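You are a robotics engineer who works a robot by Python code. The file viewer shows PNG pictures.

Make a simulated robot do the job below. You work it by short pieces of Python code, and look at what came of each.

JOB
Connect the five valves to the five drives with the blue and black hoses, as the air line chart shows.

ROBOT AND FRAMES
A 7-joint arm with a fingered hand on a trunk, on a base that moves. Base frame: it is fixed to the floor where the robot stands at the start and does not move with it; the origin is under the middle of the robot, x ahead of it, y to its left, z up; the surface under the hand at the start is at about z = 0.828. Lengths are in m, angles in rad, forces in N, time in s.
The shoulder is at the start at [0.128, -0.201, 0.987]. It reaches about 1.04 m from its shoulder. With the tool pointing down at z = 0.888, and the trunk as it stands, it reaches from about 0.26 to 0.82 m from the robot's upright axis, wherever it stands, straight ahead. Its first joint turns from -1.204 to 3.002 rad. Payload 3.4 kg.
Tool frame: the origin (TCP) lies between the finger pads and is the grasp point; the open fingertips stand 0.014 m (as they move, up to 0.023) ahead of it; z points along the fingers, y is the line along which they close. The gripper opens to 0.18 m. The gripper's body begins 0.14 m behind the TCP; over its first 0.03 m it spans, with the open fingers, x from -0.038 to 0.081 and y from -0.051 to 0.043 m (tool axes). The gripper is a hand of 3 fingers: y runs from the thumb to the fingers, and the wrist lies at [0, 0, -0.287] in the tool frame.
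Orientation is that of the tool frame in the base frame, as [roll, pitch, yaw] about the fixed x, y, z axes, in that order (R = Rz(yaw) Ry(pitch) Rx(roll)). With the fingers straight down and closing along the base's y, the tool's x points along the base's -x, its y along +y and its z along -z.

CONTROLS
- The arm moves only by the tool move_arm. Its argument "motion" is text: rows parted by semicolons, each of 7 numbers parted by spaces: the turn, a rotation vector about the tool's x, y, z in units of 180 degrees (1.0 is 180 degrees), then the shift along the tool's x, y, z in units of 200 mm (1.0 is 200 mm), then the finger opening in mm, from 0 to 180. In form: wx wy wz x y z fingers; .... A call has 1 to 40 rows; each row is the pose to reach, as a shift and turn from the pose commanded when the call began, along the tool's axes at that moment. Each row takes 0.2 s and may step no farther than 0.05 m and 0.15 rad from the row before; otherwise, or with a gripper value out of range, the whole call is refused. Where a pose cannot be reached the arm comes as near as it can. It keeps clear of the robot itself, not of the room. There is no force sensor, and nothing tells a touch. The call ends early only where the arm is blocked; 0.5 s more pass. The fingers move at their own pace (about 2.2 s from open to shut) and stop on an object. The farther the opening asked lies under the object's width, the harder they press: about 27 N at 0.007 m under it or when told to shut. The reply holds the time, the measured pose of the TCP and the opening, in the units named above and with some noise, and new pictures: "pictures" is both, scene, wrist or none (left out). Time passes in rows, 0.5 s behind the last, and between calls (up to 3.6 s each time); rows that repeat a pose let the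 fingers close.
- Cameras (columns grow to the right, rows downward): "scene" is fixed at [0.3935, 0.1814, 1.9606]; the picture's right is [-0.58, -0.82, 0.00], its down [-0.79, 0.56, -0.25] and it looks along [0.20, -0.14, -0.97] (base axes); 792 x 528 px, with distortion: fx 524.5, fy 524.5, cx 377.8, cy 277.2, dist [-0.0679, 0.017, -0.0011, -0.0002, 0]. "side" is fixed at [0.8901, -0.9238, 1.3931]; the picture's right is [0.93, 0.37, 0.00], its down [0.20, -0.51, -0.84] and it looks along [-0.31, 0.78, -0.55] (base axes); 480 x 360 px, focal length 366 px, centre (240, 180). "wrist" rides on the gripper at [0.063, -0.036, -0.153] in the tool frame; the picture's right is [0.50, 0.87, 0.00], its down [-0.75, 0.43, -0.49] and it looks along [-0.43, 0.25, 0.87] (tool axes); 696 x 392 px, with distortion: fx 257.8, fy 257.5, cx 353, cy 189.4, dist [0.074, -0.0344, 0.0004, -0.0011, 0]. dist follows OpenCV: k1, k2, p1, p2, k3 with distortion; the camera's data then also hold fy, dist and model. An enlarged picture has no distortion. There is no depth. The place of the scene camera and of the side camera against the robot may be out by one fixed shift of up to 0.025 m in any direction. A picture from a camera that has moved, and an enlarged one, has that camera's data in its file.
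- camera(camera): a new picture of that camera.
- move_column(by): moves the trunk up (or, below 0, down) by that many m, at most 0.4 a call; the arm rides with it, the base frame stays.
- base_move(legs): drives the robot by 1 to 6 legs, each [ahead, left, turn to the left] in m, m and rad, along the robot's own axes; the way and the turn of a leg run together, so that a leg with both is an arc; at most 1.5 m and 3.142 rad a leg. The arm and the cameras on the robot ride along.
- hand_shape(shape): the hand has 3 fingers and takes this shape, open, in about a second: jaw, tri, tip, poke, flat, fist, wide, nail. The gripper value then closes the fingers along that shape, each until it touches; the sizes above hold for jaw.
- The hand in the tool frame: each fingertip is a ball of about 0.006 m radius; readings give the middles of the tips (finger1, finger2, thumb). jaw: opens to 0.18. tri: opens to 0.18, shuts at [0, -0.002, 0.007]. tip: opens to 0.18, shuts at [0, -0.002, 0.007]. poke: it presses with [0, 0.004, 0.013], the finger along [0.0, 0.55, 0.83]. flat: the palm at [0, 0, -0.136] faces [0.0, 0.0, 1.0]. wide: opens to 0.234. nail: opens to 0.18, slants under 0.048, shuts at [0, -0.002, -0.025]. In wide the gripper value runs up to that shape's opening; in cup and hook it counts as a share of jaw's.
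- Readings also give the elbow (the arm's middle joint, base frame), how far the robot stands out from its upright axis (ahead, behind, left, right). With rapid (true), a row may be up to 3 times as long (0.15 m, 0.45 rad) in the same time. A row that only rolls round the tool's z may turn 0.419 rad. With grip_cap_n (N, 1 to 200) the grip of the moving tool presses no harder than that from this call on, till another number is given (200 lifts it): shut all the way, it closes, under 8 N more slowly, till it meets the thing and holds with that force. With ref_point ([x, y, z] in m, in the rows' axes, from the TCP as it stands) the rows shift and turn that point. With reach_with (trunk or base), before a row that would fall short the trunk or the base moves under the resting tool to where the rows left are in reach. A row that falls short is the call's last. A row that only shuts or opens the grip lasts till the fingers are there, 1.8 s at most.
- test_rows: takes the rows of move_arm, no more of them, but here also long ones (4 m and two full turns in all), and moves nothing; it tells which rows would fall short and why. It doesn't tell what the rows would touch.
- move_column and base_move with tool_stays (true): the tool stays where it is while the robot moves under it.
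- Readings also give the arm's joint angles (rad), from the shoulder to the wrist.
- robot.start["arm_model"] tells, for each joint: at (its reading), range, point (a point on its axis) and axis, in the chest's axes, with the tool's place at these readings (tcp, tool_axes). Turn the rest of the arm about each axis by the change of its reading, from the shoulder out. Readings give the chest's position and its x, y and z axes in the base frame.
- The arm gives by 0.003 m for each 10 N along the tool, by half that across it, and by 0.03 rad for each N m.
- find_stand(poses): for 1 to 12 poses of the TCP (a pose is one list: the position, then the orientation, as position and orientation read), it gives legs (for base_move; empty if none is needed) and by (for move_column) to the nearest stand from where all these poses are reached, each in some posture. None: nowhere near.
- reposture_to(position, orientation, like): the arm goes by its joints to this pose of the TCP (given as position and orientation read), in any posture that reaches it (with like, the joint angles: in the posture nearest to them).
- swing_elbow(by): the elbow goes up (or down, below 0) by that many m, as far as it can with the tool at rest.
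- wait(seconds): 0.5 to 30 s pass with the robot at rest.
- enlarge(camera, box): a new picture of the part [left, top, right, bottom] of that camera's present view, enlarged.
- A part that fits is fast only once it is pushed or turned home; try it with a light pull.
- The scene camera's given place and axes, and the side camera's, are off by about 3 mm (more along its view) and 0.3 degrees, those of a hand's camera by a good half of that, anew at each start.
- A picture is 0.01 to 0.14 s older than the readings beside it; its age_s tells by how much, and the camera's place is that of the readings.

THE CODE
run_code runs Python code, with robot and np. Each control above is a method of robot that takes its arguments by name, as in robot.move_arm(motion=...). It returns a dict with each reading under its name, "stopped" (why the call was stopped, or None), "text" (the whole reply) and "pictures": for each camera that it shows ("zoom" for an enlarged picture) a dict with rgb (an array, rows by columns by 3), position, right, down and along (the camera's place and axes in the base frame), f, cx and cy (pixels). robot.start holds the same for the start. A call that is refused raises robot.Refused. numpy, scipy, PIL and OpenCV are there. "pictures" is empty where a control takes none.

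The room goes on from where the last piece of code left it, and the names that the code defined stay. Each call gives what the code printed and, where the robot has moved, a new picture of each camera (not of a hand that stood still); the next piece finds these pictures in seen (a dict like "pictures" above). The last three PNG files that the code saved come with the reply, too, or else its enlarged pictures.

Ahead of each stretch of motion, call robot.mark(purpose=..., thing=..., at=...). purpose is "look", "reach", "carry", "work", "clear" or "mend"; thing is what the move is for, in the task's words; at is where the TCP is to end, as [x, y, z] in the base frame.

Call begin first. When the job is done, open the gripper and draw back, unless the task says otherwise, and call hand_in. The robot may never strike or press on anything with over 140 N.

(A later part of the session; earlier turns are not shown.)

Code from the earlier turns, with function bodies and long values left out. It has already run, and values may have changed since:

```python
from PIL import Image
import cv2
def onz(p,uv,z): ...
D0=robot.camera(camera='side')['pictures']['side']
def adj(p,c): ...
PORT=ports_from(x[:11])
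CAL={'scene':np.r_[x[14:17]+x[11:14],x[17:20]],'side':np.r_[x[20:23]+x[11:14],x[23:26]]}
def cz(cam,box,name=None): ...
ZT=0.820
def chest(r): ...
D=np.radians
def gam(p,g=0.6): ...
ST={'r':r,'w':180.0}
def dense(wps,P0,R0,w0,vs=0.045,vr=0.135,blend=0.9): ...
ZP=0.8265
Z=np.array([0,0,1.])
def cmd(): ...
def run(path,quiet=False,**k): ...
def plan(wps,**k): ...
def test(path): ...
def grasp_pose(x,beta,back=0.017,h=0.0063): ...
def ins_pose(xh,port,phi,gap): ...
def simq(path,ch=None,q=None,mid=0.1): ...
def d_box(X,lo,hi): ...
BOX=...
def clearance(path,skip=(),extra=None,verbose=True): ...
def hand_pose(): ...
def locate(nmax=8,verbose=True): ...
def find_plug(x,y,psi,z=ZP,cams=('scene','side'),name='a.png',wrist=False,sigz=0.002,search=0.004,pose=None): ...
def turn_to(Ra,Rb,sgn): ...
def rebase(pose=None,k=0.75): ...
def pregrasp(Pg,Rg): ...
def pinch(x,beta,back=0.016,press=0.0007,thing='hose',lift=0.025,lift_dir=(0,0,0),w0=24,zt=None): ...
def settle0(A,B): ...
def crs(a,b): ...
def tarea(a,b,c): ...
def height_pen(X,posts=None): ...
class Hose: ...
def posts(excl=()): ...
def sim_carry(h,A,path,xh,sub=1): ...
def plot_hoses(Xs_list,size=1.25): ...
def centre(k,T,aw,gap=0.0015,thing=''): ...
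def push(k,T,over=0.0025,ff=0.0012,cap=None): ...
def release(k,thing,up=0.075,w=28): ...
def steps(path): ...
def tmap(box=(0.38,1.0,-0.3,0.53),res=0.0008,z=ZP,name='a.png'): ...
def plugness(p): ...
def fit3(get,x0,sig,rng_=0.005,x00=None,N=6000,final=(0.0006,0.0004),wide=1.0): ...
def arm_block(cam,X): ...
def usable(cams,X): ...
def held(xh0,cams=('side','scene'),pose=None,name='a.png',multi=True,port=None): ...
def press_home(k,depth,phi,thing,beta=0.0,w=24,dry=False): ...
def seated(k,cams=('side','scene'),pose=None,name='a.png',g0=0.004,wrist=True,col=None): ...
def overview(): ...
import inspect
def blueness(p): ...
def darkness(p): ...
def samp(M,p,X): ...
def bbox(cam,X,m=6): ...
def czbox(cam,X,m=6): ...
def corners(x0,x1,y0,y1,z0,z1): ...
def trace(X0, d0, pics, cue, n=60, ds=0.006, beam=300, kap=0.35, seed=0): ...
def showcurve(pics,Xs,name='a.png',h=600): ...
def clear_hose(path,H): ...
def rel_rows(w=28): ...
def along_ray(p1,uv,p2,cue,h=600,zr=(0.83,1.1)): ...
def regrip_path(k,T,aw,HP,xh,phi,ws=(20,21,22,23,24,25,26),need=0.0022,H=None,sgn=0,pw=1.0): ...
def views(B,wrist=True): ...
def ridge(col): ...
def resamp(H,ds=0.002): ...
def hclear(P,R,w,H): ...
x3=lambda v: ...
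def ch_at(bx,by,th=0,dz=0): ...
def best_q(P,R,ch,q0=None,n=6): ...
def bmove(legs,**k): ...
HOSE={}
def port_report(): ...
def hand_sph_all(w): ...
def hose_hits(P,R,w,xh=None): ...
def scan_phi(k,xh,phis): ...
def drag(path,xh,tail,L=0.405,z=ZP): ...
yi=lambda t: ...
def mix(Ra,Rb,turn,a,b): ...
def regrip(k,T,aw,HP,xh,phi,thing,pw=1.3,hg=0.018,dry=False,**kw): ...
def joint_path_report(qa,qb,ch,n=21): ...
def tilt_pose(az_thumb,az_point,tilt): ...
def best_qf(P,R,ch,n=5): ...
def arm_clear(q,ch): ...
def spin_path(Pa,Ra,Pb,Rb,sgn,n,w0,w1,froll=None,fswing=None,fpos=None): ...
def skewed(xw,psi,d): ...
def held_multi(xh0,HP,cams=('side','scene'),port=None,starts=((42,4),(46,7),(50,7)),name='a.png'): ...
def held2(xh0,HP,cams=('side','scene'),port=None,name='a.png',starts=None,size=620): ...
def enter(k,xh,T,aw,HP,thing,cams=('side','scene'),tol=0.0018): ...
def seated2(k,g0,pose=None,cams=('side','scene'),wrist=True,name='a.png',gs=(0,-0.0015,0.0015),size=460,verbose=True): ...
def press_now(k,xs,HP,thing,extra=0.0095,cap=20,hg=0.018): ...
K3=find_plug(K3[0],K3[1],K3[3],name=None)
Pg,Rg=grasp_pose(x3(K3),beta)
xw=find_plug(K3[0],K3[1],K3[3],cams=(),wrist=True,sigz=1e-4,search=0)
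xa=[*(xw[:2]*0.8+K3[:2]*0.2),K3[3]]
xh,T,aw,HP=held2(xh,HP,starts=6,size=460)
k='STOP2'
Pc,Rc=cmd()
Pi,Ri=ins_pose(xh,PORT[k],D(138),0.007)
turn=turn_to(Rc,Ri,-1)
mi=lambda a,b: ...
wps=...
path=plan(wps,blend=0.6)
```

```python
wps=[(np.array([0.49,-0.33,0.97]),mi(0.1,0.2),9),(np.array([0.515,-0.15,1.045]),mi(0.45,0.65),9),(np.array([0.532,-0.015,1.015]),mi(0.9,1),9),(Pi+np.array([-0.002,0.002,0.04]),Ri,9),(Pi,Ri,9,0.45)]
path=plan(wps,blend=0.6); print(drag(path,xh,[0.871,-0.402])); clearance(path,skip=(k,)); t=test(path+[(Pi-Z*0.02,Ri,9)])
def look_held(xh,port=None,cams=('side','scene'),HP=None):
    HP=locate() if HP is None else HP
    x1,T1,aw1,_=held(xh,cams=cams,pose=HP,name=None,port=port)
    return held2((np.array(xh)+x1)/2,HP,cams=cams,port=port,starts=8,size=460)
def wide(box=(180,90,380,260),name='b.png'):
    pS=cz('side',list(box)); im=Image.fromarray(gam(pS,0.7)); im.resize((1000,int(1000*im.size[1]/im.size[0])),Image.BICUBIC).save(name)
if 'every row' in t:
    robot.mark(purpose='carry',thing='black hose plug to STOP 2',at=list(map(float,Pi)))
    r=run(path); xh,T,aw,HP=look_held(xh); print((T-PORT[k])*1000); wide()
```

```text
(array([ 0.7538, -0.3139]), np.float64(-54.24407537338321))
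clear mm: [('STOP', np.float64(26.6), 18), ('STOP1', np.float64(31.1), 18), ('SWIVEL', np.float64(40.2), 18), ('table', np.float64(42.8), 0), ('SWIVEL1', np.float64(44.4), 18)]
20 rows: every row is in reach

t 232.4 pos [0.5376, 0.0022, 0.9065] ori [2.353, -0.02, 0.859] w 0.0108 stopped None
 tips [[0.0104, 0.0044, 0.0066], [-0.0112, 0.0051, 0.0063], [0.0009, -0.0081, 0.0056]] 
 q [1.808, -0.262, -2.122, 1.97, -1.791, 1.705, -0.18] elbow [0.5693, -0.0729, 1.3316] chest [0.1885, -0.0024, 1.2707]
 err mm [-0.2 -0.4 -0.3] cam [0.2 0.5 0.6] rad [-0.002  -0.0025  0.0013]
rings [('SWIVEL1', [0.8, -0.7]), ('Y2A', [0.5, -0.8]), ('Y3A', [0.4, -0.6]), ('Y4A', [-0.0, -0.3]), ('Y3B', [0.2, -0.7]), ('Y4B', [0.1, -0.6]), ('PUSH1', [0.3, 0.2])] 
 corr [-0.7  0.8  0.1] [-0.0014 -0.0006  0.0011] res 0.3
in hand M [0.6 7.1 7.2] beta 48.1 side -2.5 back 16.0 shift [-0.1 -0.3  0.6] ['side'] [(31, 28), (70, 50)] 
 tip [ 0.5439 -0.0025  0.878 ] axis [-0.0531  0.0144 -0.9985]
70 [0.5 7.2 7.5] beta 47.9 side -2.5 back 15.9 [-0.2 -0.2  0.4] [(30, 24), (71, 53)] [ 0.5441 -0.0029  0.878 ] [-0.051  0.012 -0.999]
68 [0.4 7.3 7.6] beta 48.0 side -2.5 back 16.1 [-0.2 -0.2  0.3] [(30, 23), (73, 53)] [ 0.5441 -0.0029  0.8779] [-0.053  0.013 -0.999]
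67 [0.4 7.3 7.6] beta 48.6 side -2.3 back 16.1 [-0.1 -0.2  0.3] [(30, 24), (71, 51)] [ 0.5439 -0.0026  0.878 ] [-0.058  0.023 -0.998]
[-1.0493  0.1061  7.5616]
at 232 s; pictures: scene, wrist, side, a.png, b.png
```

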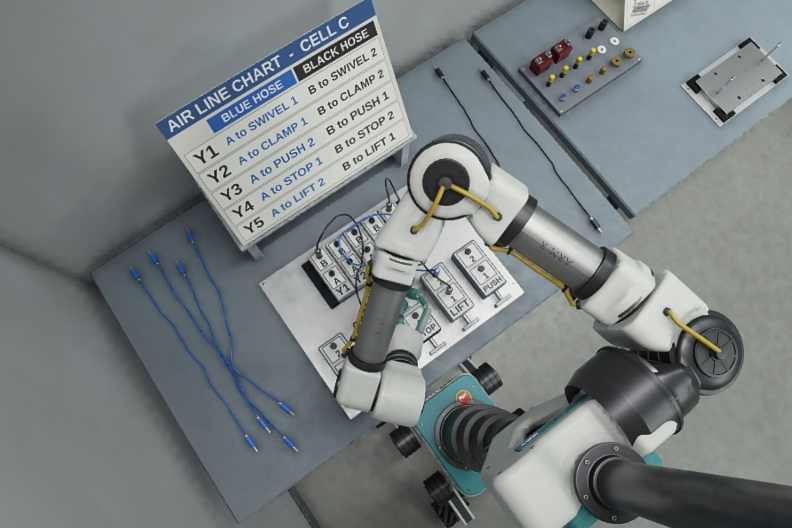

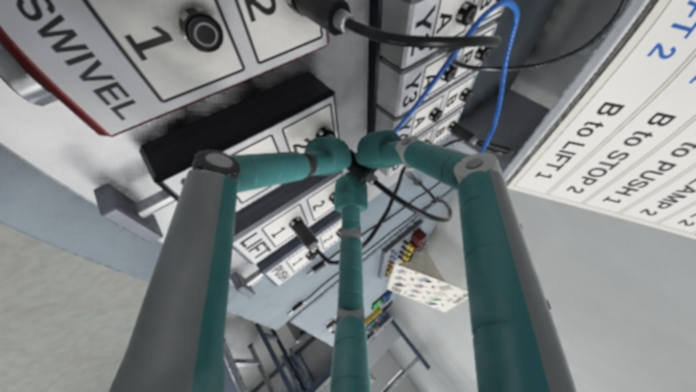

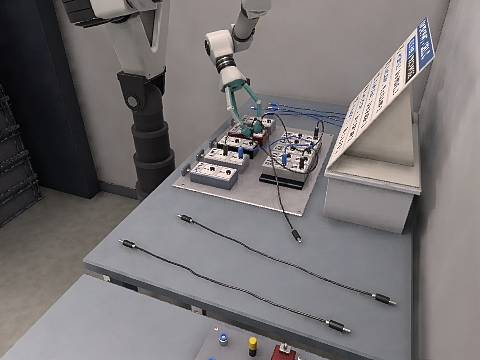

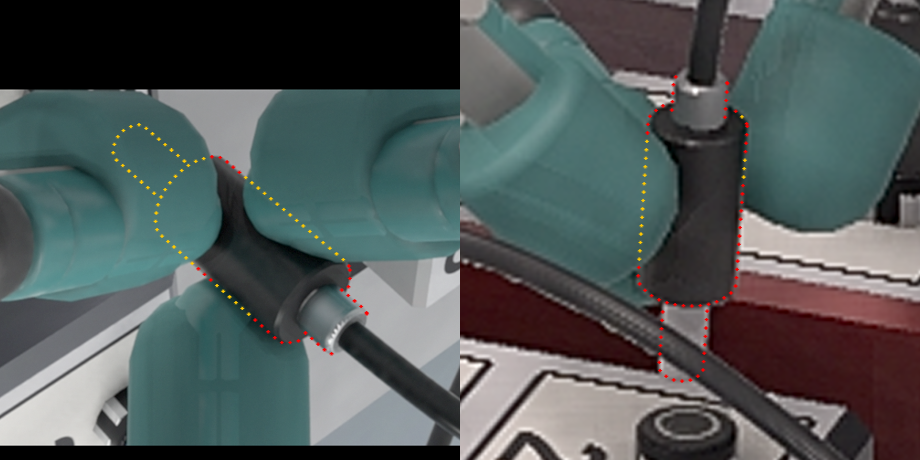

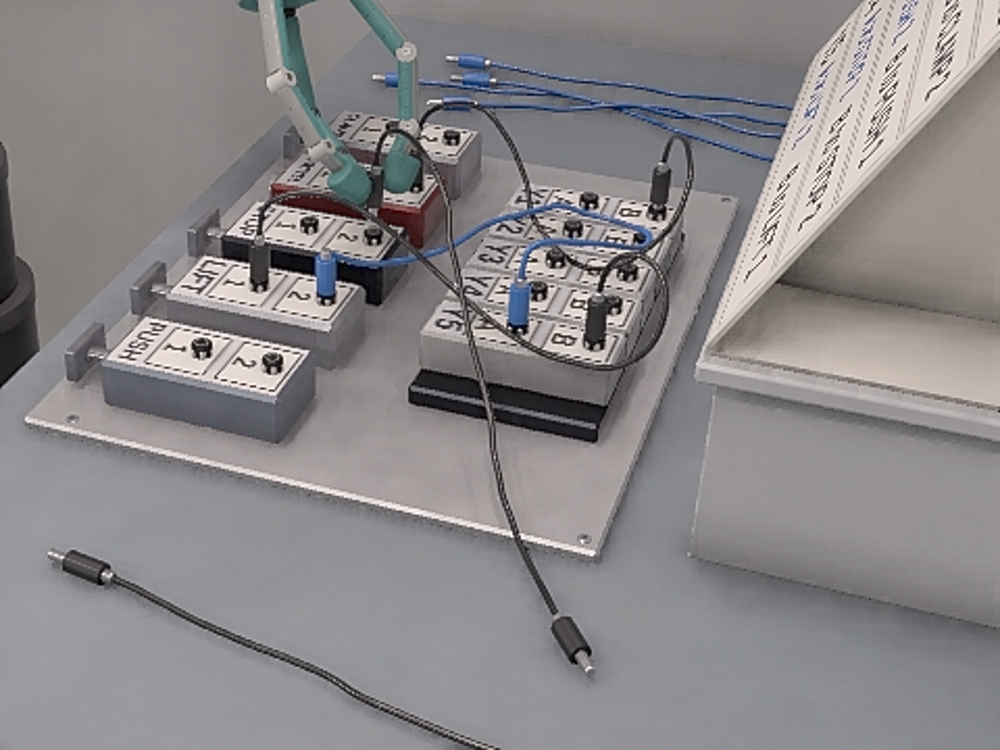

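```python
ok,xh,T,aw,HP=enter(k,xh,T,aw,HP,'black hose plug into STOP 2'); print(ok)
```

```text
t 233.6 pos [0.5359, 0.0031, 0.9014] ori [2.309, -0.045, 0.86] w 0.012 stopped None
 tips [[0.0088, 0.0045, 0.0068], [-0.0112, 0.0051, 0.0063], [0.0005, -0.0091, 0.0056]] 
 q [1.791, -0.305, -2.154, 1.958, -1.812, 1.728, -0.126] elbow [0.5617, -0.0581, 1.3263] chest [0.1883, -0.0022, 1.2708]
 err mm [-1.5  0.3  1.1] cam [-0.4  0.1 -0.2] rad [-0.0003 -0.0015  0.0009]
rings [('SWIVEL1', [-0.1, -0.1]), ('Y2A', [0.2, -0.4]), ('Y3A', [0.0, -0.4]), ('Y4A', [-0.4, -0.2]), ('Y4B', [-0.2, -0.4]), ('PUSH1', [-0.6, 0.7])] 
 corr [ 0.3  0.  -0.1] [-0.0016  0.0001  0.0014] res 0.3
63 [0.1 7.4 7.6] beta 48.4 side -0.9 back 16.1 [-0.1 -0.1  0.3] [(31, 27), (63, 43)] [ 0.5453 -0.003   0.8719] [ 0.009  0.029 -1.   ]
62 [0.1 7.4 7.6] beta 48.3 side -1.0 back 16.1 [-0.1 -0.1  0.2] [(31, 25), (63, 44)] [ 0.5453 -0.0031  0.8719] [ 0.011  0.026 -1.   ]
60 [0.1 7.4 7.6] beta 48.6 side -0.9 back 16.1 [-0.1 -0.1  0.4] [(31, 27), (63, 41)] [ 0.5452 -0.0029  0.8719] [ 0.007  0.031 -0.999]
at mouth [ 0.1228 -0.0435  1.474 ]
t 235.1 pos [0.5367, 0.004, 0.8895] ori [2.304, -0.046, 0.86] w 0.0117 stopped None
 tips [[0.0098, 0.0043, 0.0067], [-0.0108, 0.0064, 0.0066], [0.0004, -0.0061, 0.0048]] 
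 q [1.768, -0.319, -2.173, 1.943, -1.824, 1.724, -0.119] elbow [0.5616, -0.0512, 1.3165] chest [0.1888, -0.001, 1.2709]
 err mm [0.3 0.3 0.6] cam [ 0.2 -0.2  1.4] rad [-0.0028 -0.0059  0.0007]
rings [('SWIVEL1', [1.2, -0.2]), ('Y2A', [0.8, -0.6]), ('Y3A', [0.7, -0.4]), ('Y4A', [0.4, -0.3])] 
 corr [-1.   0.4  0.1] [-0.0003 -0.0001  0.0019] res 0.2
in hand M [0.6 7.  7.1] beta 47.0 side -3.5 back 15.2 shift [ 0.1  0.1 -0.3] ['side'] [(28, 17), (41, 35)] 
 tip [ 0.544  -0.0026  0.8629] axis [ 0.0038 -0.0235 -0.9997]
55 [0.4 8.6 7.7] beta 46.7 side -1.4 back 15.5 [-0.2 -0.3  0.7] [(30, 26), (46, 34)] [ 0.5459 -0.0034  0.8628] [ 0.032  0.001 -0.999]
53 [0.8 7.5 7.2] beta 45.9 side -2.0 back 14.6 [ 0.1 -0.   0.4] [(31, 30), (43, 28)] [ 0.5454 -0.0027  0.8635] [ 0.035 -0.016 -0.999]
44 [0.5 7.9 7.5] beta 44.1 side -3.1 back 15.6 [ 0.  -0.1  0.6] [(30, 22), (43, 29)] [ 0.546  -0.0042  0.8625] [ 0.046 -0.05  -0.998]
after push [ 0.73   -0.3776 -7.6499] off [-0.4771  0.3709  1.5358]
True
at 235 s; pictures: scene, wrist, side, a.png, b.png
```

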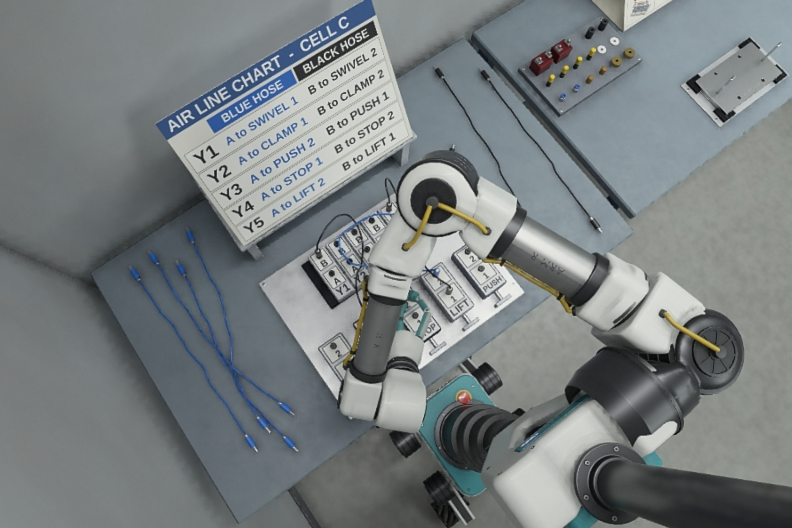

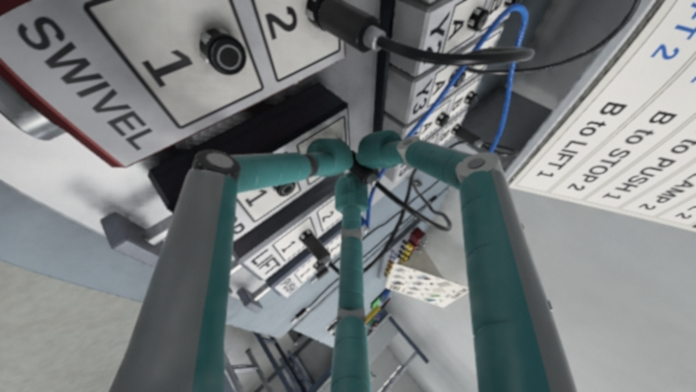

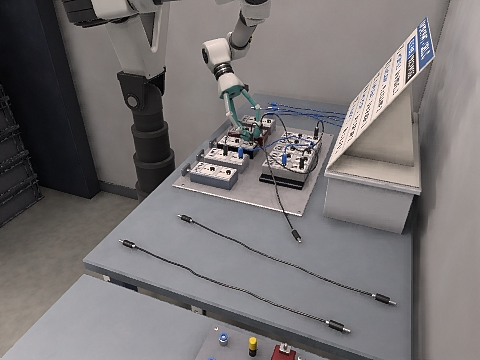

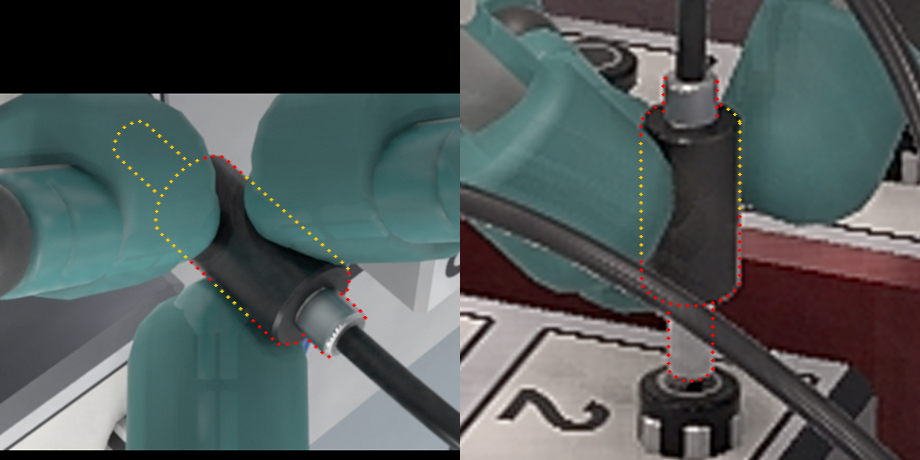

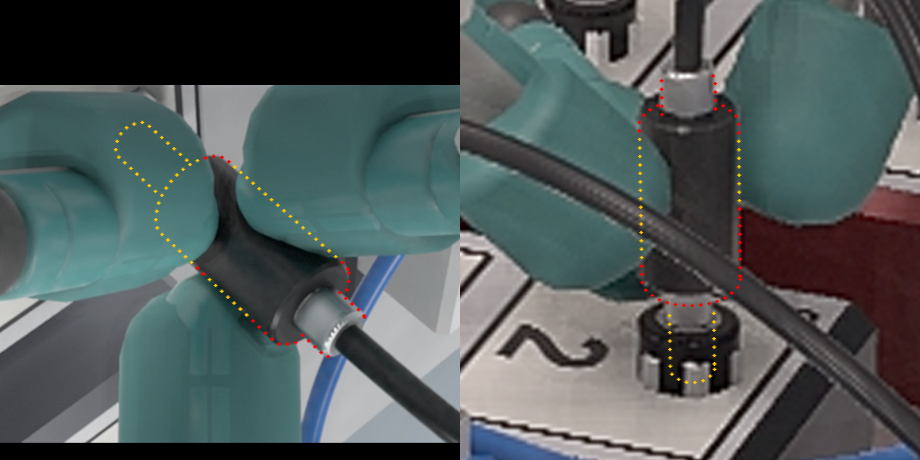

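```python
src=inspect.getsource(regrip).replace("xs,im=seated(k,g0=LS-(PORT[k][2]-T[2]),pose=HP)","xs,im=seated2(k,LS-(PORT[k][2]-T[2]),pose=HP,cams=cams)").replace("dry=False,**kw","dry=False,cams=('side','scene'),**kw"); exec(src); RGSRC=src
T[2]=PORT[k][2]-0.0066
HP2,xs=regrip(k,T,aw,HP,xh,D(132),'black hose plug in STOP 2: regrip to press it home',pw=1.0,cams=('side',))
```

```text
w 23 plug clear [2.  2.1 2.3 2.7 3.2 3.8 4.4 5.1]
clear mm: [('STOP', np.float64(4.9), 0), ('SWIVEL', np.float64(18.3), 0), ('STOP1', np.float64(18.8), 0), ('SWIVEL1', np.float64(28.3), 0), ('board', np.float64(38.9), 0)]
8 rows: every row is in reach

[{}, {}, {}, {}]
t 237.3 pos [0.5459, -0.0037, 0.901] ori [-3.139, 0.003, 0.731] w 0.0233 stopped None
 tips [[0.0155, 0.0087, 0.0074], [-0.016, 0.0091, 0.0073], [-0.0001, -0.0184, 0.0071]] 
 q [1.742, 0.436, -1.96, 1.997, -1.58, 1.222, -0.761] elbow [0.5687, -0.3356, 1.3118] chest [0.1902, -0.0047, 1.2697]
 err mm [ 0.8 -0.7 -0.6] cam [ 1.6 -1.4 -0.2] rad [-0.0001  0.004  -0.002 ]
rings [('SWIVEL1', [1.3, -0.1]), ('Y3A', [0.7, -0.6]), ('Y4A', [0.6, -0.5]), ('Y3B', [0.5, -0.7]), ('Y4B', [0.4, -0.6]), ('PUSH2', [0.2, -0.4])] 
 corr [-0.9  0.2  0.2] [ 0.0012 -0.001   0.0032] res 0.3
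off target [-0.057  -0.8163 -0.1741]
STOP2 gap mm 5.9 tilt [0.004 0.018] off [0.2 0.3] ['side'] [(59, 41), (58, 53)] others [(87, np.float64(5.9)), (87, np.float64(5.9)), (86, np.float64(5.9)), (84, np.float64(5.9))]
at 237 s; pictures: scene, wrist, side, a.png
```

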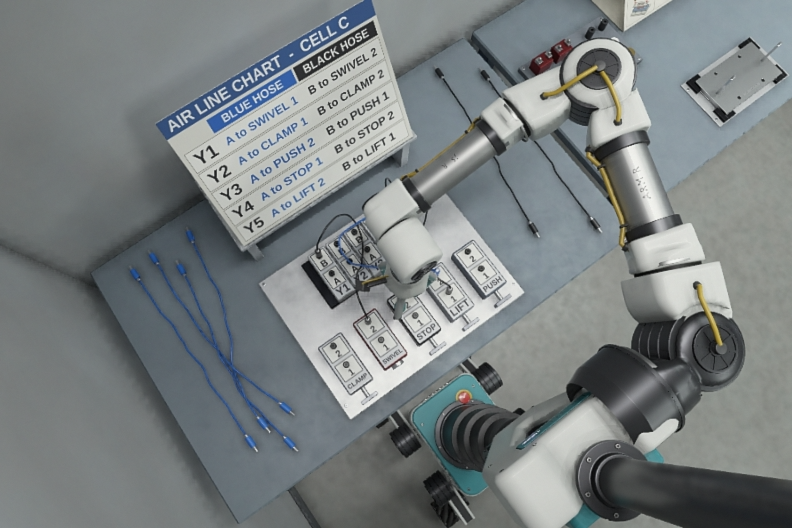

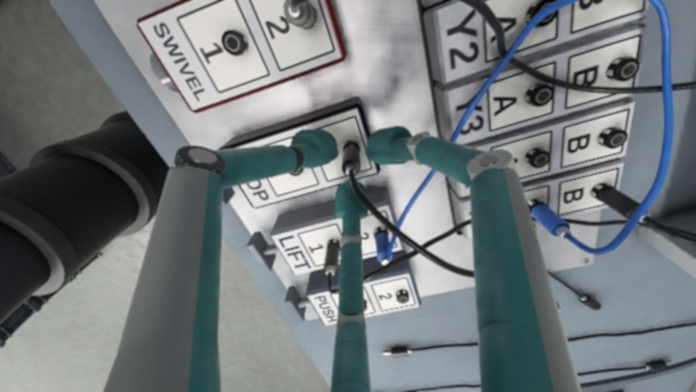

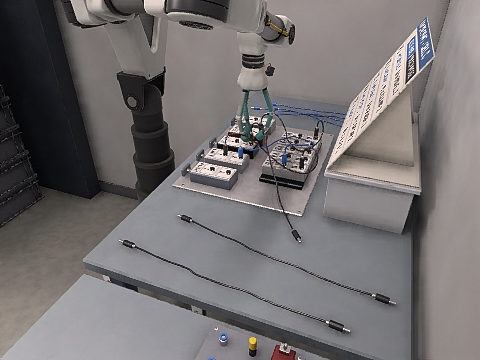

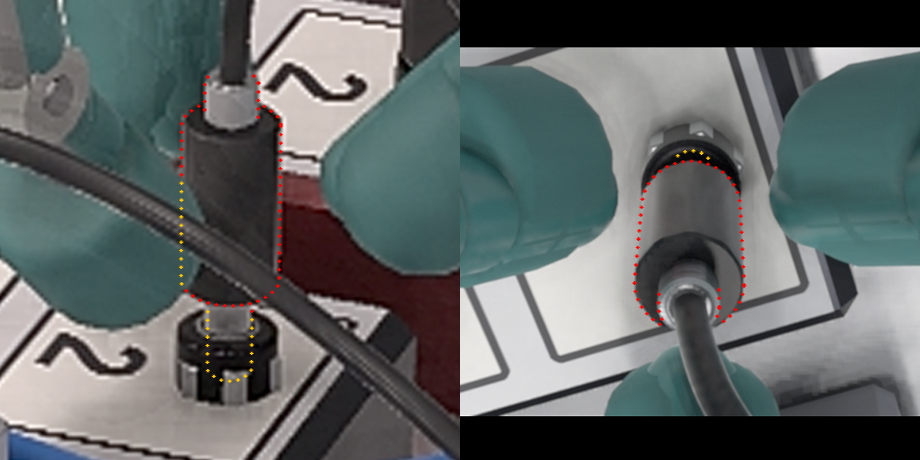

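```python
HP=press_now(k,xs,HP2,'black hose plug in STOP 2')
xs,im=seated2(k,0.001,pose=HP,cams=('side',),gs=(-0.001,0.001,0.003),name='c.png')
if xs[0]<0.0013:
    r=release(k,'black hose plug in STOP 2',up=0.10,w=27)
    xs,im=seated2(k,0.0005,pose=locate(),name='a.png',gs=(0,0.002),cams=('side',)); wide()
```

```text
t 239.3 pos [0.5452, -0.0019, 0.8916] ori [3.137, 0.002, 0.734] w 0.0137 stopped None
 tips [[0.0081, 0.0049, 0.0058], [-0.0082, 0.0031, 0.006], [0.0003, -0.0077, 0.0052]] 
 q [1.726, 0.424, -1.967, 1.99, -1.604, 1.216, -0.749] elbow [0.569, -0.3309, 1.3076] chest [0.189, -0.0042, 1.2711]
 err mm [0.7 0.3 5.6] cam [-0.8  1.7  4.9] rad [-0.0047 -0.0016 -0.0002]
rings [('SWIVEL1', [0.4, 0.7]), ('Y3A', [-0.9, 1.4]), ('Y4A', [-0.9, 1.8]), ('Y3B', [-1.6, 1.5]), ('Y4B', [-1.5, 1.9]), ('PUSH2', [-0.0, 1.7])] 
 corr [ 0.  -0.8  1. ] [ 0.0017 -0.0033 -0.0001] res 0.4
arm gave mm [ 0.088  -0.1894  6.3973] went down 9.006709095242371
STOP2 gap mm 0.1 tilt [-0.04  -0.027] off [0.2 0.1] ['side'] [(24, 16), (23, 21)] others [(34, np.float64(0.1)), (30, np.float64(0.1)), (19, np.float64(-0.4)), (19, np.float64(3.3))]
t 240.8 pos [0.5448, -0.0008, 0.99] ori [3.137, 0.002, 0.734] w 0.0266 stopped None
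 tips [[0.0167, 0.0098, 0.0073], [-0.0162, 0.009, 0.0071], [0.0002, -0.0185, 0.0068]] 
 q [1.885, 0.461, -1.857, 2.021, -1.407, 1.328, -0.792] elbow [0.5538, -0.3404, 1.3602] chest [0.1909, -0.0033, 1.2665]
 err mm [ 0.3  1.4 -1.4] cam [ 0.7  4.5 -1.2] rad [-0.0047 -0.0016 -0.0002]
rings [('SWIVEL1', [-0.7, -0.4]), ('Y3A', [-1.1, -0.2]), ('Y4A', [-1.2, -0.1]), ('Y3B', [-1.4, -0.2]), ('Y4B', [-1.3, -0.0])] 
 corr [0.7 0.3 0.6] [ 0.0002 -0.0012  0.0003] res 0.2
STOP2 gap mm -0.1 tilt [-0.024 -0.006] off [0.4 0.2] ['side'] [(55, 37), (33, 29)] others [(59, np.float64(-0.1)), (54, np.float64(-0.2)), (51, np.float64(1.4)), (42, np.float64(0.4))]
at 241 s; pictures: scene, wrist, side, c.png, a.png, b.png
```

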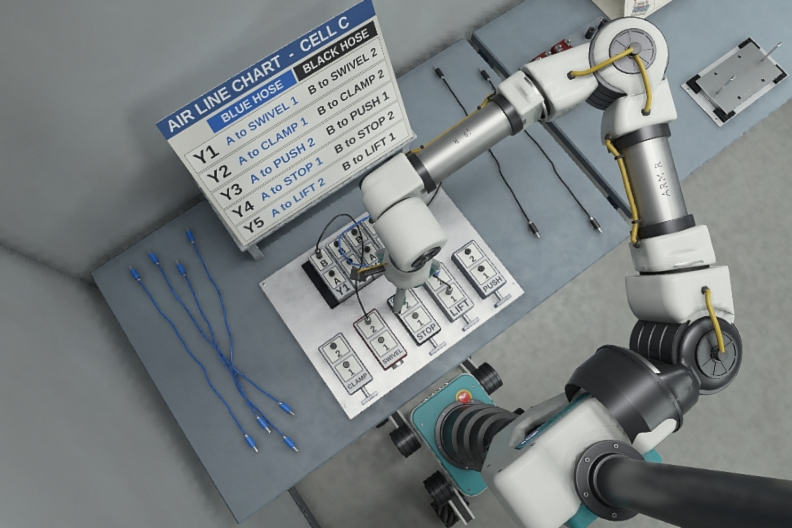

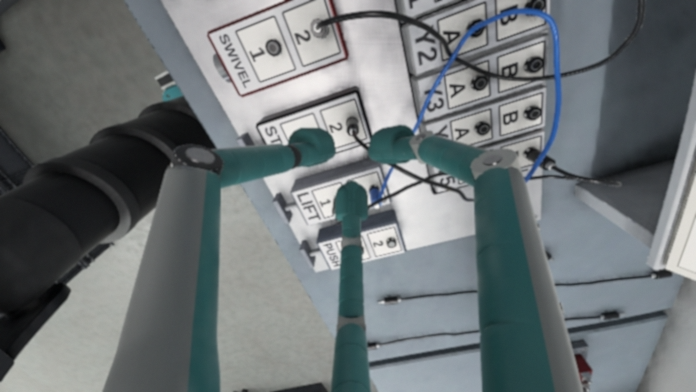

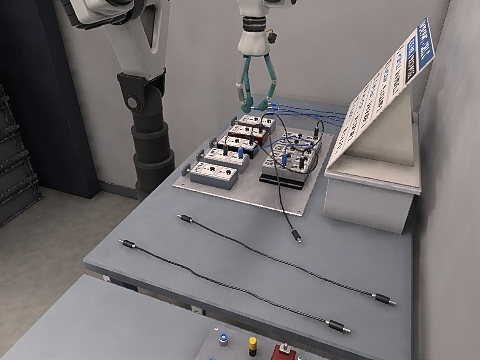

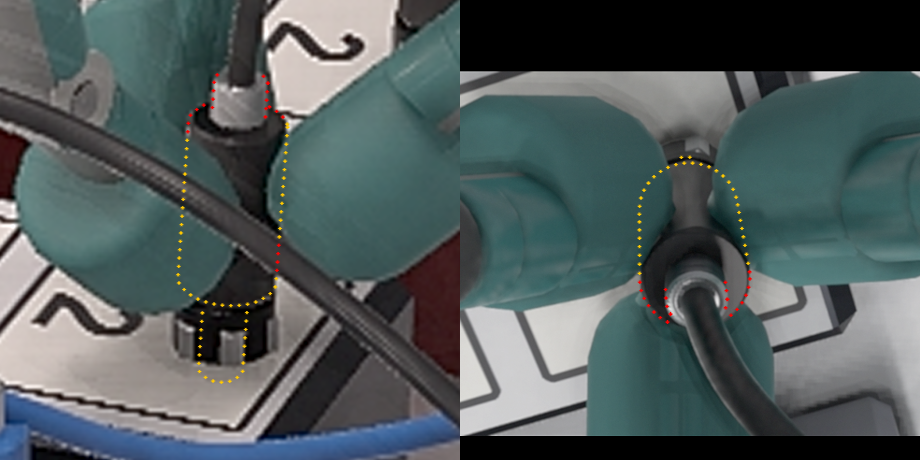

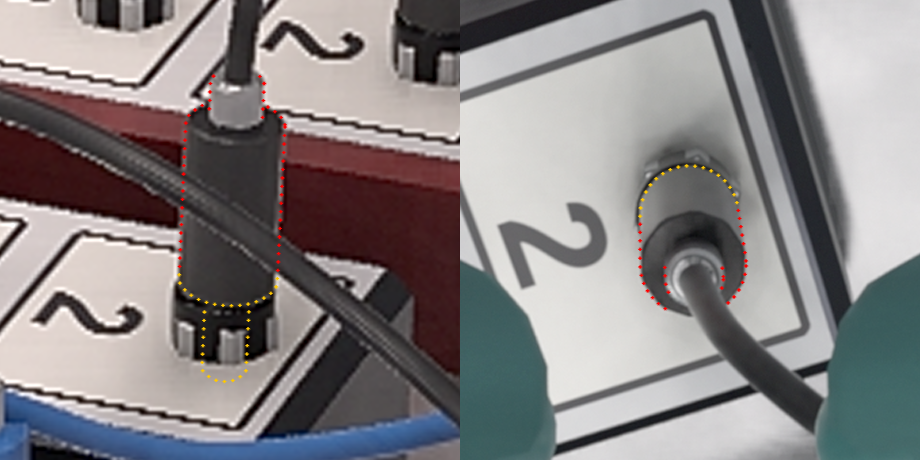

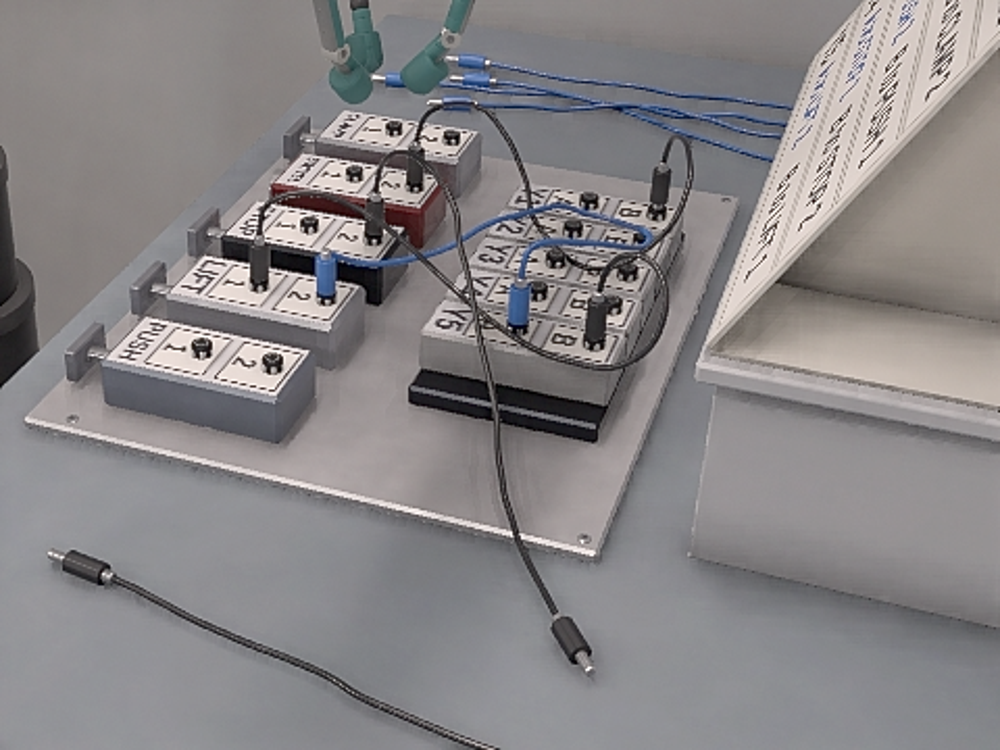

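```python
def transit(Pg,Rg,sgn,w=24,lift=0.04,hover=0.06,back=(0,0,0),rmax=0.33):
    Pp=pregrasp(Pg,Rg); Pc,Rc=cmd(); Pm=Pp+Z*hover+np.array(back)
    _,ro=spin_path(Pc,Rc,Pm,Rg,sgn,1,ST['w'],w); an=np.arccos(np.clip(Rc[:,2]@Rg[:,2],-1,1))
    n=int(np.ceil(max(abs(ro)/rmax,an/0.11,np.linalg.norm(Pm-Pc)/0.04)/0.86))
    ease=lambda t:np.interp(t,[0,0.08,0.16,0.88,1],[0,0.025,0.09,0.94,1])
    p1,ro=spin_path(Pc,Rc,Pm,Rg,sgn,n,ST['w'],w,froll=ease,fswing=ease,fpos=ease)
    p1=[(P+Z*lift*np.sin(np.pi*((i+1)/n)**0.75),R,w_) for i,(P,R,w_) in enumerate(p1)]
    path=p1+dense([(Pp+Z*0.022+np.array(back)*0.25,Rg,w,0.7),(Pp,Rg,w,0.4)],Pm,Rg,w,blend=0.3); print('roll',round(ro,2),'steps',steps(path).max(0)); return path
Xt=np.ravel(onz(adj(D0,CAL['side']),[296,235],ZP)); print(Xt)
KT=find_plug(Xt[0],Xt[1],D(-50),cams=('side',),sigz=1e-4,name='a.png',search=0.005)
beta=D(47); Pg,Rg=grasp_pose(x3(KT),beta); clearance([(Pg,Rg,24)])
rebase(locate(verbose=False),k=0.5); path=transit(Pg,Rg,1,lift=0.05); clearance(path); t=test(path); print(simq(path)[-1]); print(np.array([p[0] for p in path[::2]]))
```

```text
[ 0.7663 -0.3093  0.8265]
plug [ 0.7663 -0.3093  0.8265] psi 308.0 pitch -0.0 [(87, 81)]
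clear mm: [('table', np.float64(-1.0), 0), ('board', np.float64(15.7), 0), ('stand', np.float64(26.2), 0), ('Y5A', np.float64(63.1), 0), ('chart', np.float64(66.9), 0)]
roll 3.21 steps [0.0394 0.3244 0.0739]
clear mm: [('table', np.float64(18.2), 15), ('board', np.float64(23.8), 15), ('stand', np.float64(30.5), 15), ('chart', np.float64(37.3), 11), ('Y5A', np.float64(76.0), 15)]
16 rows: every row is in reach

[ 1.5713  0.7152 -1.9767  1.7975 -2.3484  1.5558  2.1684  0.      0.518  -0.4283  1.2464]
[[ 0.551  -0.009   1.0124]
 [ 0.5865 -0.0587  1.021 ]
 [ 0.628  -0.1169  1.0112]
 [ 0.6695 -0.175   0.9896]
 [ 0.711  -0.2331  0.9601]
 [ 0.7472 -0.2839  0.9283]
 [ 0.756  -0.2962  0.8994]
 [ 0.756  -0.2962  0.8632]]
at 241 s; pictures: scene, wrist, side, a.png
```

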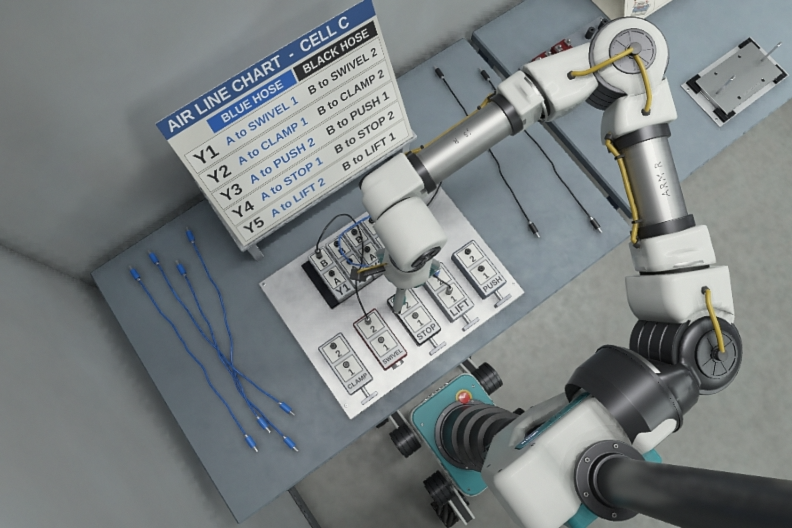

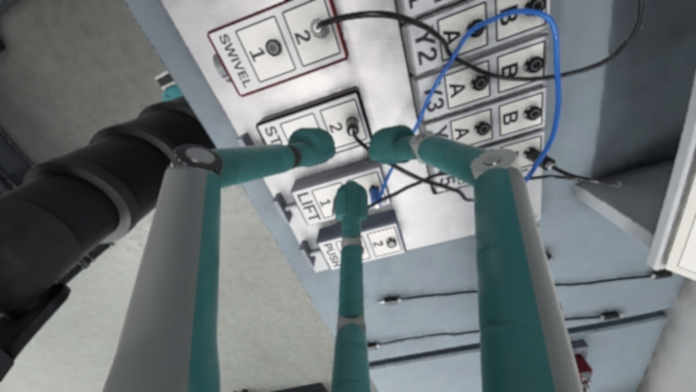

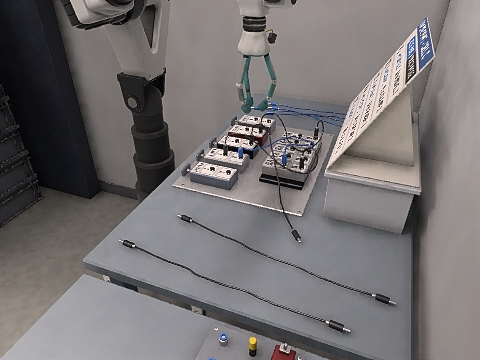

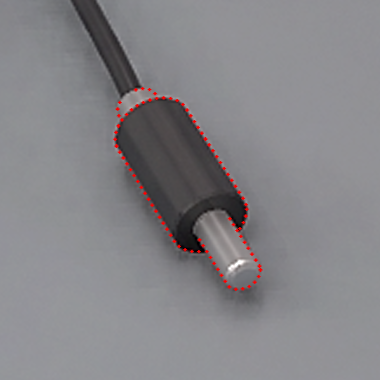

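```python
def reach_and_pinch(path,K,beta,thing,dpsi=0,lift_dir=(0,0,0),rapid=True,wt=0.8):
    Pg,Rg=grasp_pose([K[0],K[1],K[3]+dpsi],beta); robot.mark(purpose='reach',thing=thing,at=list(map(float,Pg)))
    r=run(path,rapid=rapid)
    if r['stopped'] or ST.get('bad'): return None
    xw=find_plug(K[0],K[1],K[3],z=K[2] if abs(K[2]-ZP)>0.003 else ZP,cams=(),wrist=True,sigz=1e-4,search=0,name='c.png'); d=(xw[:2]-K[:2])*1000; print('wrist - fixed',d,np.degrees(xw[3]-K[3]))
    if np.hypot(*d)>3 or abs(xw[3]-K[3])>D(4): print('moved?'); return None
    rebase(k=0.85)
    if not pinch(skewed(xw[:2]*wt+K[:2]*(1-wt),(K[3]+xw[3])/2,dpsi),beta,thing=thing,lift_dir=lift_dir): return None
    HP=hand_pose(); return held([0,.005,.007,beta-D(3),dpsi*0.7,.015],pose=HP)
print(ST.get('bad')); ST['bad']=False
out=reach_and_pinch(path,KT,beta,'black hose, free plug',lift_dir=(-0.003,0.004,0))
if out: xh,T,aw,HP=out
```

```text
None
t 244.5 pos [0.7557, -0.2973, 0.8571] ori [-2.391, 0.002, -2.479] w 0.025 stopped None
 tips [[0.0158, 0.0091, 0.0074], [-0.0153, 0.0088, 0.0078], [0.0002, -0.0185, 0.0068]] 
 q [1.772, 0.611, -2.234, 1.81, -2.215, 1.44, 2.304] elbow [0.5378, -0.3988, 1.2959] chest [0.1915, -0.0048, 1.2609]
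 err mm [-0.3 -1.1  1.8] cam [ 1.2 -0.7  2.2] rad [ 0.0012 -0.0016 -0.0013]
plug [ 0.7664 -0.3089  0.8265] psi 308.5 pitch -0.0 [(74, 52)]
wrist - fixed [0.0774 0.3943] 0.42223276314318897
t 246.3 pos [0.7631, -0.3061, 0.8356] ori [-2.388, 0.002, -2.478] w 0.0141 stopped None
 tips [[0.0118, 0.0046, 0.0075], [-0.0115, 0.0052, 0.0061], [0.0, -0.0129, 0.0064]] 
 q [1.7, 0.641, -2.189, 1.768, -2.272, 1.436, 2.267] elbow [0.5359, -0.4071, 1.2729] chest [0.1908, -0.0043, 1.2591]
 err mm [-1.2  0.3  0.2] cam [-1.4 -0.3  0.7] rad [-0.0012 -0.0035 -0.004 ]
span 0.0233
t 247.7 pos [0.7615, -0.3044, 0.8583] ori [-2.392, 0.001, -2.477] w 0.0111 stopped None
 tips [[0.0119, 0.0059, 0.0076], [-0.0107, 0.0061, 0.0082], [-0.0007, -0.0108, 0.0069]] 
 q [1.738, 0.654, -2.169, 1.805, -2.244, 1.47, 2.25] elbow [0.5283, -0.4137, 1.2864] chest [0.1925, -0.006, 1.2598]
 err mm [ 0.2 -2.  -2.8] cam [ 0.  -0.2 -2.2] rad [ 0.0013 -0.0002 -0.0029]
in hand M [1.3 7.3 8.4] beta 52.6 side 1.8 back 15.5 shift [-0.9 -0.4 -0.2] ['side'] [(48, 37), (50, 49)] 
 tip [ 0.7778 -0.3273  0.8505] axis [ 0.5882 -0.8028  0.0974]
at 248 s; pictures: scene, wrist, side, c.png, a.png
```

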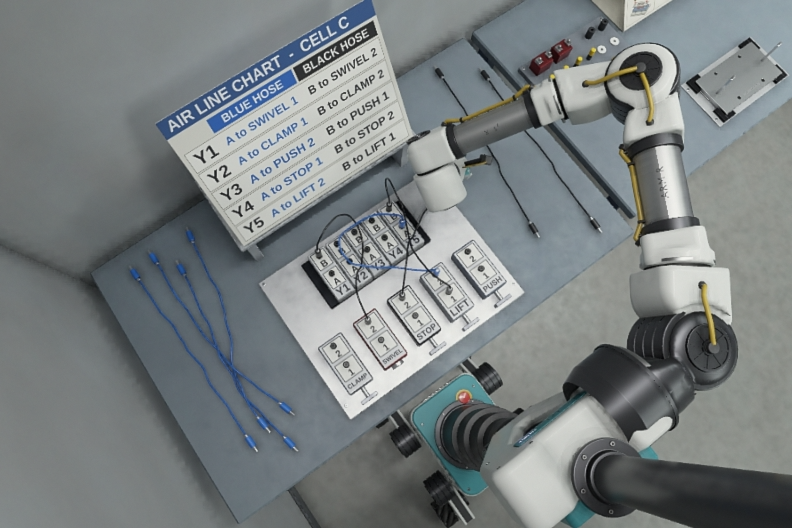

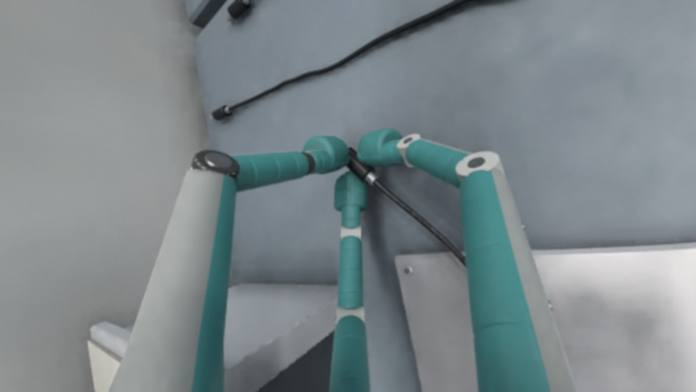

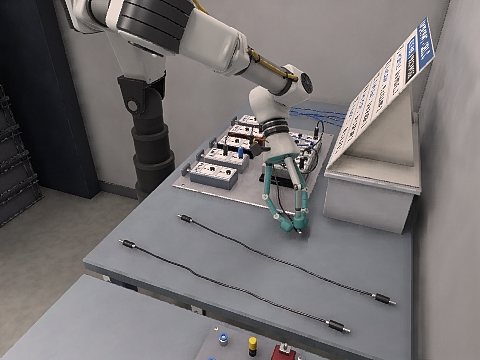

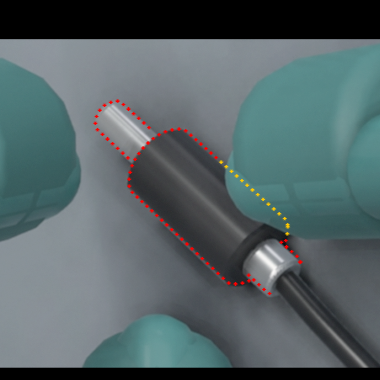

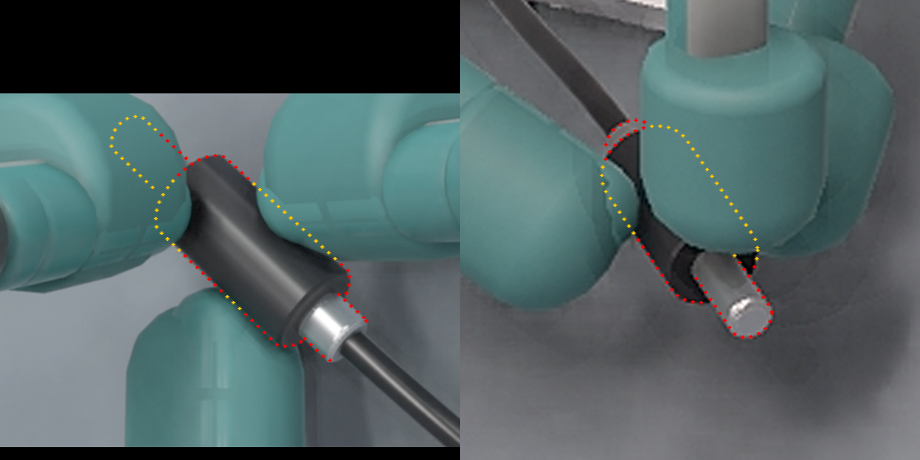

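```python
r=robot.camera(camera='wrist'); print(r.keys()); print(r.get('fingertips'),r.get('width'),r.get('clock'))
if 'fingertips' in r: ST['r'].update({a:b for a,b in r.items() if a in ('fingertips','width')})
xh,T,aw,HP=held(xh,pose=hand_pose())
```

```text
dict_keys(['stopped', 'text', 'taken', 'pictures'])
None None None
in hand M [1.  6.6 8.2] beta 45.1 side 0.9 back 15.3 shift [-0.7 -0.7 -0.6] ['side'] [(50, 28), (52, 44)] 
 tip [ 0.7785 -0.3271  0.8476] axis [ 0.6044 -0.7959 -0.034 ]
at 248 s; pictures: a.png
```

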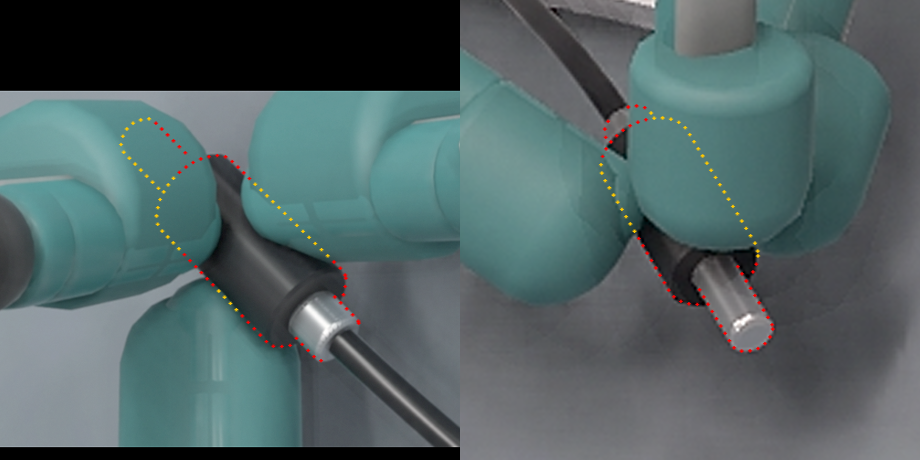

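```python
def trace2(k0,k1,pics,col,d0=(0,0,1),n=70,ds=0.006,beam=700,kap=0.23,seed=0,prev=None,h0=0.030):
    cue=ridge(col); Ms=[]
    for p in pics:
        key='rd'+col
        if key not in p: p[key]=cv2.GaussianBlur(np.minimum(cue(p),1).astype(np.float32),(0,0),1.6)
        Ms.append(p[key])
    rs=np.random.default_rng(seed); Xe=None if k1 is None else (PORT[k1]+Z*0.030 if isinstance(k1,str) else np.array(k1))
    Xs=(PORT[k0]+Z*h0)[None,None]; Ds=np.array(d0,float)[None]/np.linalg.norm(d0); Sx=np.zeros(1)
    for i in range(n):
        m=30 if len(Sx)>1 else 3000; idx=np.repeat(np.arange(len(Sx)),m); dn=Ds[idx]+rs.normal(size=(len(idx),3))*kap*rs.uniform(0.1,1,(len(idx),1))*(2 if i==0 else 1); dn/=np.linalg.norm(dn,axis=1)[:,None]
        Xn=Xs[idx,-1]+dn*ds; s=Sx[idx]-(1-(dn*Ds[idx]).sum(1))*(6 if i else 1)-50*(Xn[:,2]<ZT)-50*(Xn[:,2]>1.0)*(Xn[:,2]-1.0)*10-20*sum((d_box(Xn,*v)<-0.001) for kk,v in BOX.items() if kk!='stand')
        V=np.array([0.5*(samp(M,p,Xn)+samp(M,p,Xn-dn*ds/2)) for M,p in zip(Ms,pics)]); s=s+0.6*V.sum(0)+1.0*np.sort(V,axis=0)[-2]
        if prev is not None: s=s-np.minimum(np.linalg.norm(Xn-prev[min(i+1,len(prev)-1)],axis=1),0.04)*12
        if Xe is not None: s=s-np.maximum(np.linalg.norm(Xn-Xe,axis=1)-(n-1-i)*ds*0.97-0.006,0)*400
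        o=np.argsort(-s); key=np.round(Xn[o]/0.0012).astype(int); _,u=np.unique(key,axis=0,return_index=True); o=o[np.sort(u)][:beam]
        Xs=np.concatenate([Xs[idx[o]],Xn[o][:,None]],1); Ds=dn[o]; Sx=s[o]
    return Xs[0]
B=corners(0.47,0.80,-0.17,0.14,0.86,0.99); pics=views(B,wrist=False)
ENDS={'b1':('Y5A','LIFT2','blue'),'k1':('Y1B','SWIVEL2','black'),'k2':('LIFT1','Y5B','black')}
def retrace(pics,names=None,useprev=True):
    for n in names or ENDS:
        a,b,c=ENDS[n]; HOSE[n]=trace2(a,b,pics,c,prev=HOSE.get(n) if useprev else None)
retrace(pics); showcurve(pics,list(HOSE.values()),h=560); port_report()
scan_phi('Y4B',xh,range(104,215,10))
```

```text
Y2A ['b1 3 mm at az 84, h 9', 'k1 28 mm at az 226, h 32']
Y2B ['b1 4 mm at az 246, h 7', 'k1 21 mm at az 25, h 66']
Y3A ['k1 11 mm at az 71, h 13']
Y3B ['b1 7 mm at az 360, h 17', 'k1 11 mm at az 262, h 6']
Y4B ['b1 5 mm at az 156, h 36']
104 [('Y3B', 4), ('Y2B', 19)] slant {'b1': (0, 'plug')} hover {'b1': (-3, 'f2t')} upright {'b1': (-6, 'f2m'), 'k2': (-3, 'f2m')} q 0.23
114 [('Y3B', 9), ('Y3A', 16)] slant {'b1': (0, 'plug')} hover {'b1': (-4, 'f2t')} upright {'b1': (-3, 'f2m'), 'k2': (-7, 'f2m')} q 0.25
124 [('Y3A', 10), ('Y3B', 15)] slant {'b1': (0, 'plug'), 'k1': (2, 'thm')} hover {'b1': (-4, 'f2t')} upright {'k2': (-7, 'f2m')} q 0.3
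134 [('Y3A', 7), ('Y3B', 21)] slant {'b1': (0, 'f1t'), 'k1': (-9, 'thp')} hover {'b1': (-5, 'f2t'), 'k1': (2, 'thp')} upright {'k2': (-7, 'f2m')} q 0.34
144 [('Y3A', 8), ('Y4A', 16)] slant {'b1': (-3, 'f1t')} hover {'b1': (-6, 'f2t')} upright {'k2': (-7, 'f2m')} q 0.39
154 [('Y4A', 11), ('Y3A', 13)] slant {'b1': (-7, 'f2m')} hover {'b1': (-6, 'f2t')} upright {'k2': (-7, 'f2m')} q 0.43
164 [('Y4A', 5), ('Y5B', 12)] slant {'b1': (-6, 'f1t'), 'k2': (-1, 'f2p')} hover {'b1': (-4, 'f1t')} upright {'k2': (-4, 'f2m')} q 0.46
174 [('Y4A', 3), ('Y5B', 8)] slant {'b1': (-4, 'f1t'), 'k2': (-6, 'f2p')} hover {'b1': (-5, 'f1t'), 'k2': (0, 'f2m')} upright {'b1': (3, 'f1t'), 'k1': (1, 'f1m'), 'k2': (4, 'f2m')} q 0.39
184 [('Y4A', 3), ('Y5B', 5)] slant {'b1': (-2, 'f1t'), 'k2': (-8, 'f2m')} hover {'b1': (-6, 'f1t'), 'k2': (-2, 'f2m')} upright {'b1': (-1, 'f1t'), 'k1': (1, 'f1m')} q 0.31
194 [('Y5B', 5), ('Y4A', 5)] slant {'b1': (0, 'plug'), 'k2': (-6, 'f2m')} hover {'b1': (-5, 'f1t'), 'k2': (-7, 'thp')} upright {'b1': (-5, 'f1t')} q 0.24
204 [('Y5B', 6), ('Y5A', 9)] slant {'b1': (0, 'plug'), 'k2': (-5, 'f2m')} hover {'b1': (-5, 'f1t'), 'k2': (-4, 'f2m')} upright {'b1': (-6, 'f1t')} q 0.28
214 [('Y5A', -2), ('Y5B', 9)] slant {'b1': (0, 'plug'), 'k2': (-4, 'f2p')} hover {'b1': (-5, 'f1t'), 'k2': (-4, 'f2m')} upright {'b1': (-2, 'f1t'), 'k2': (1, 'thp')} q 0.34
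at 248 s; pictures: a.png
```

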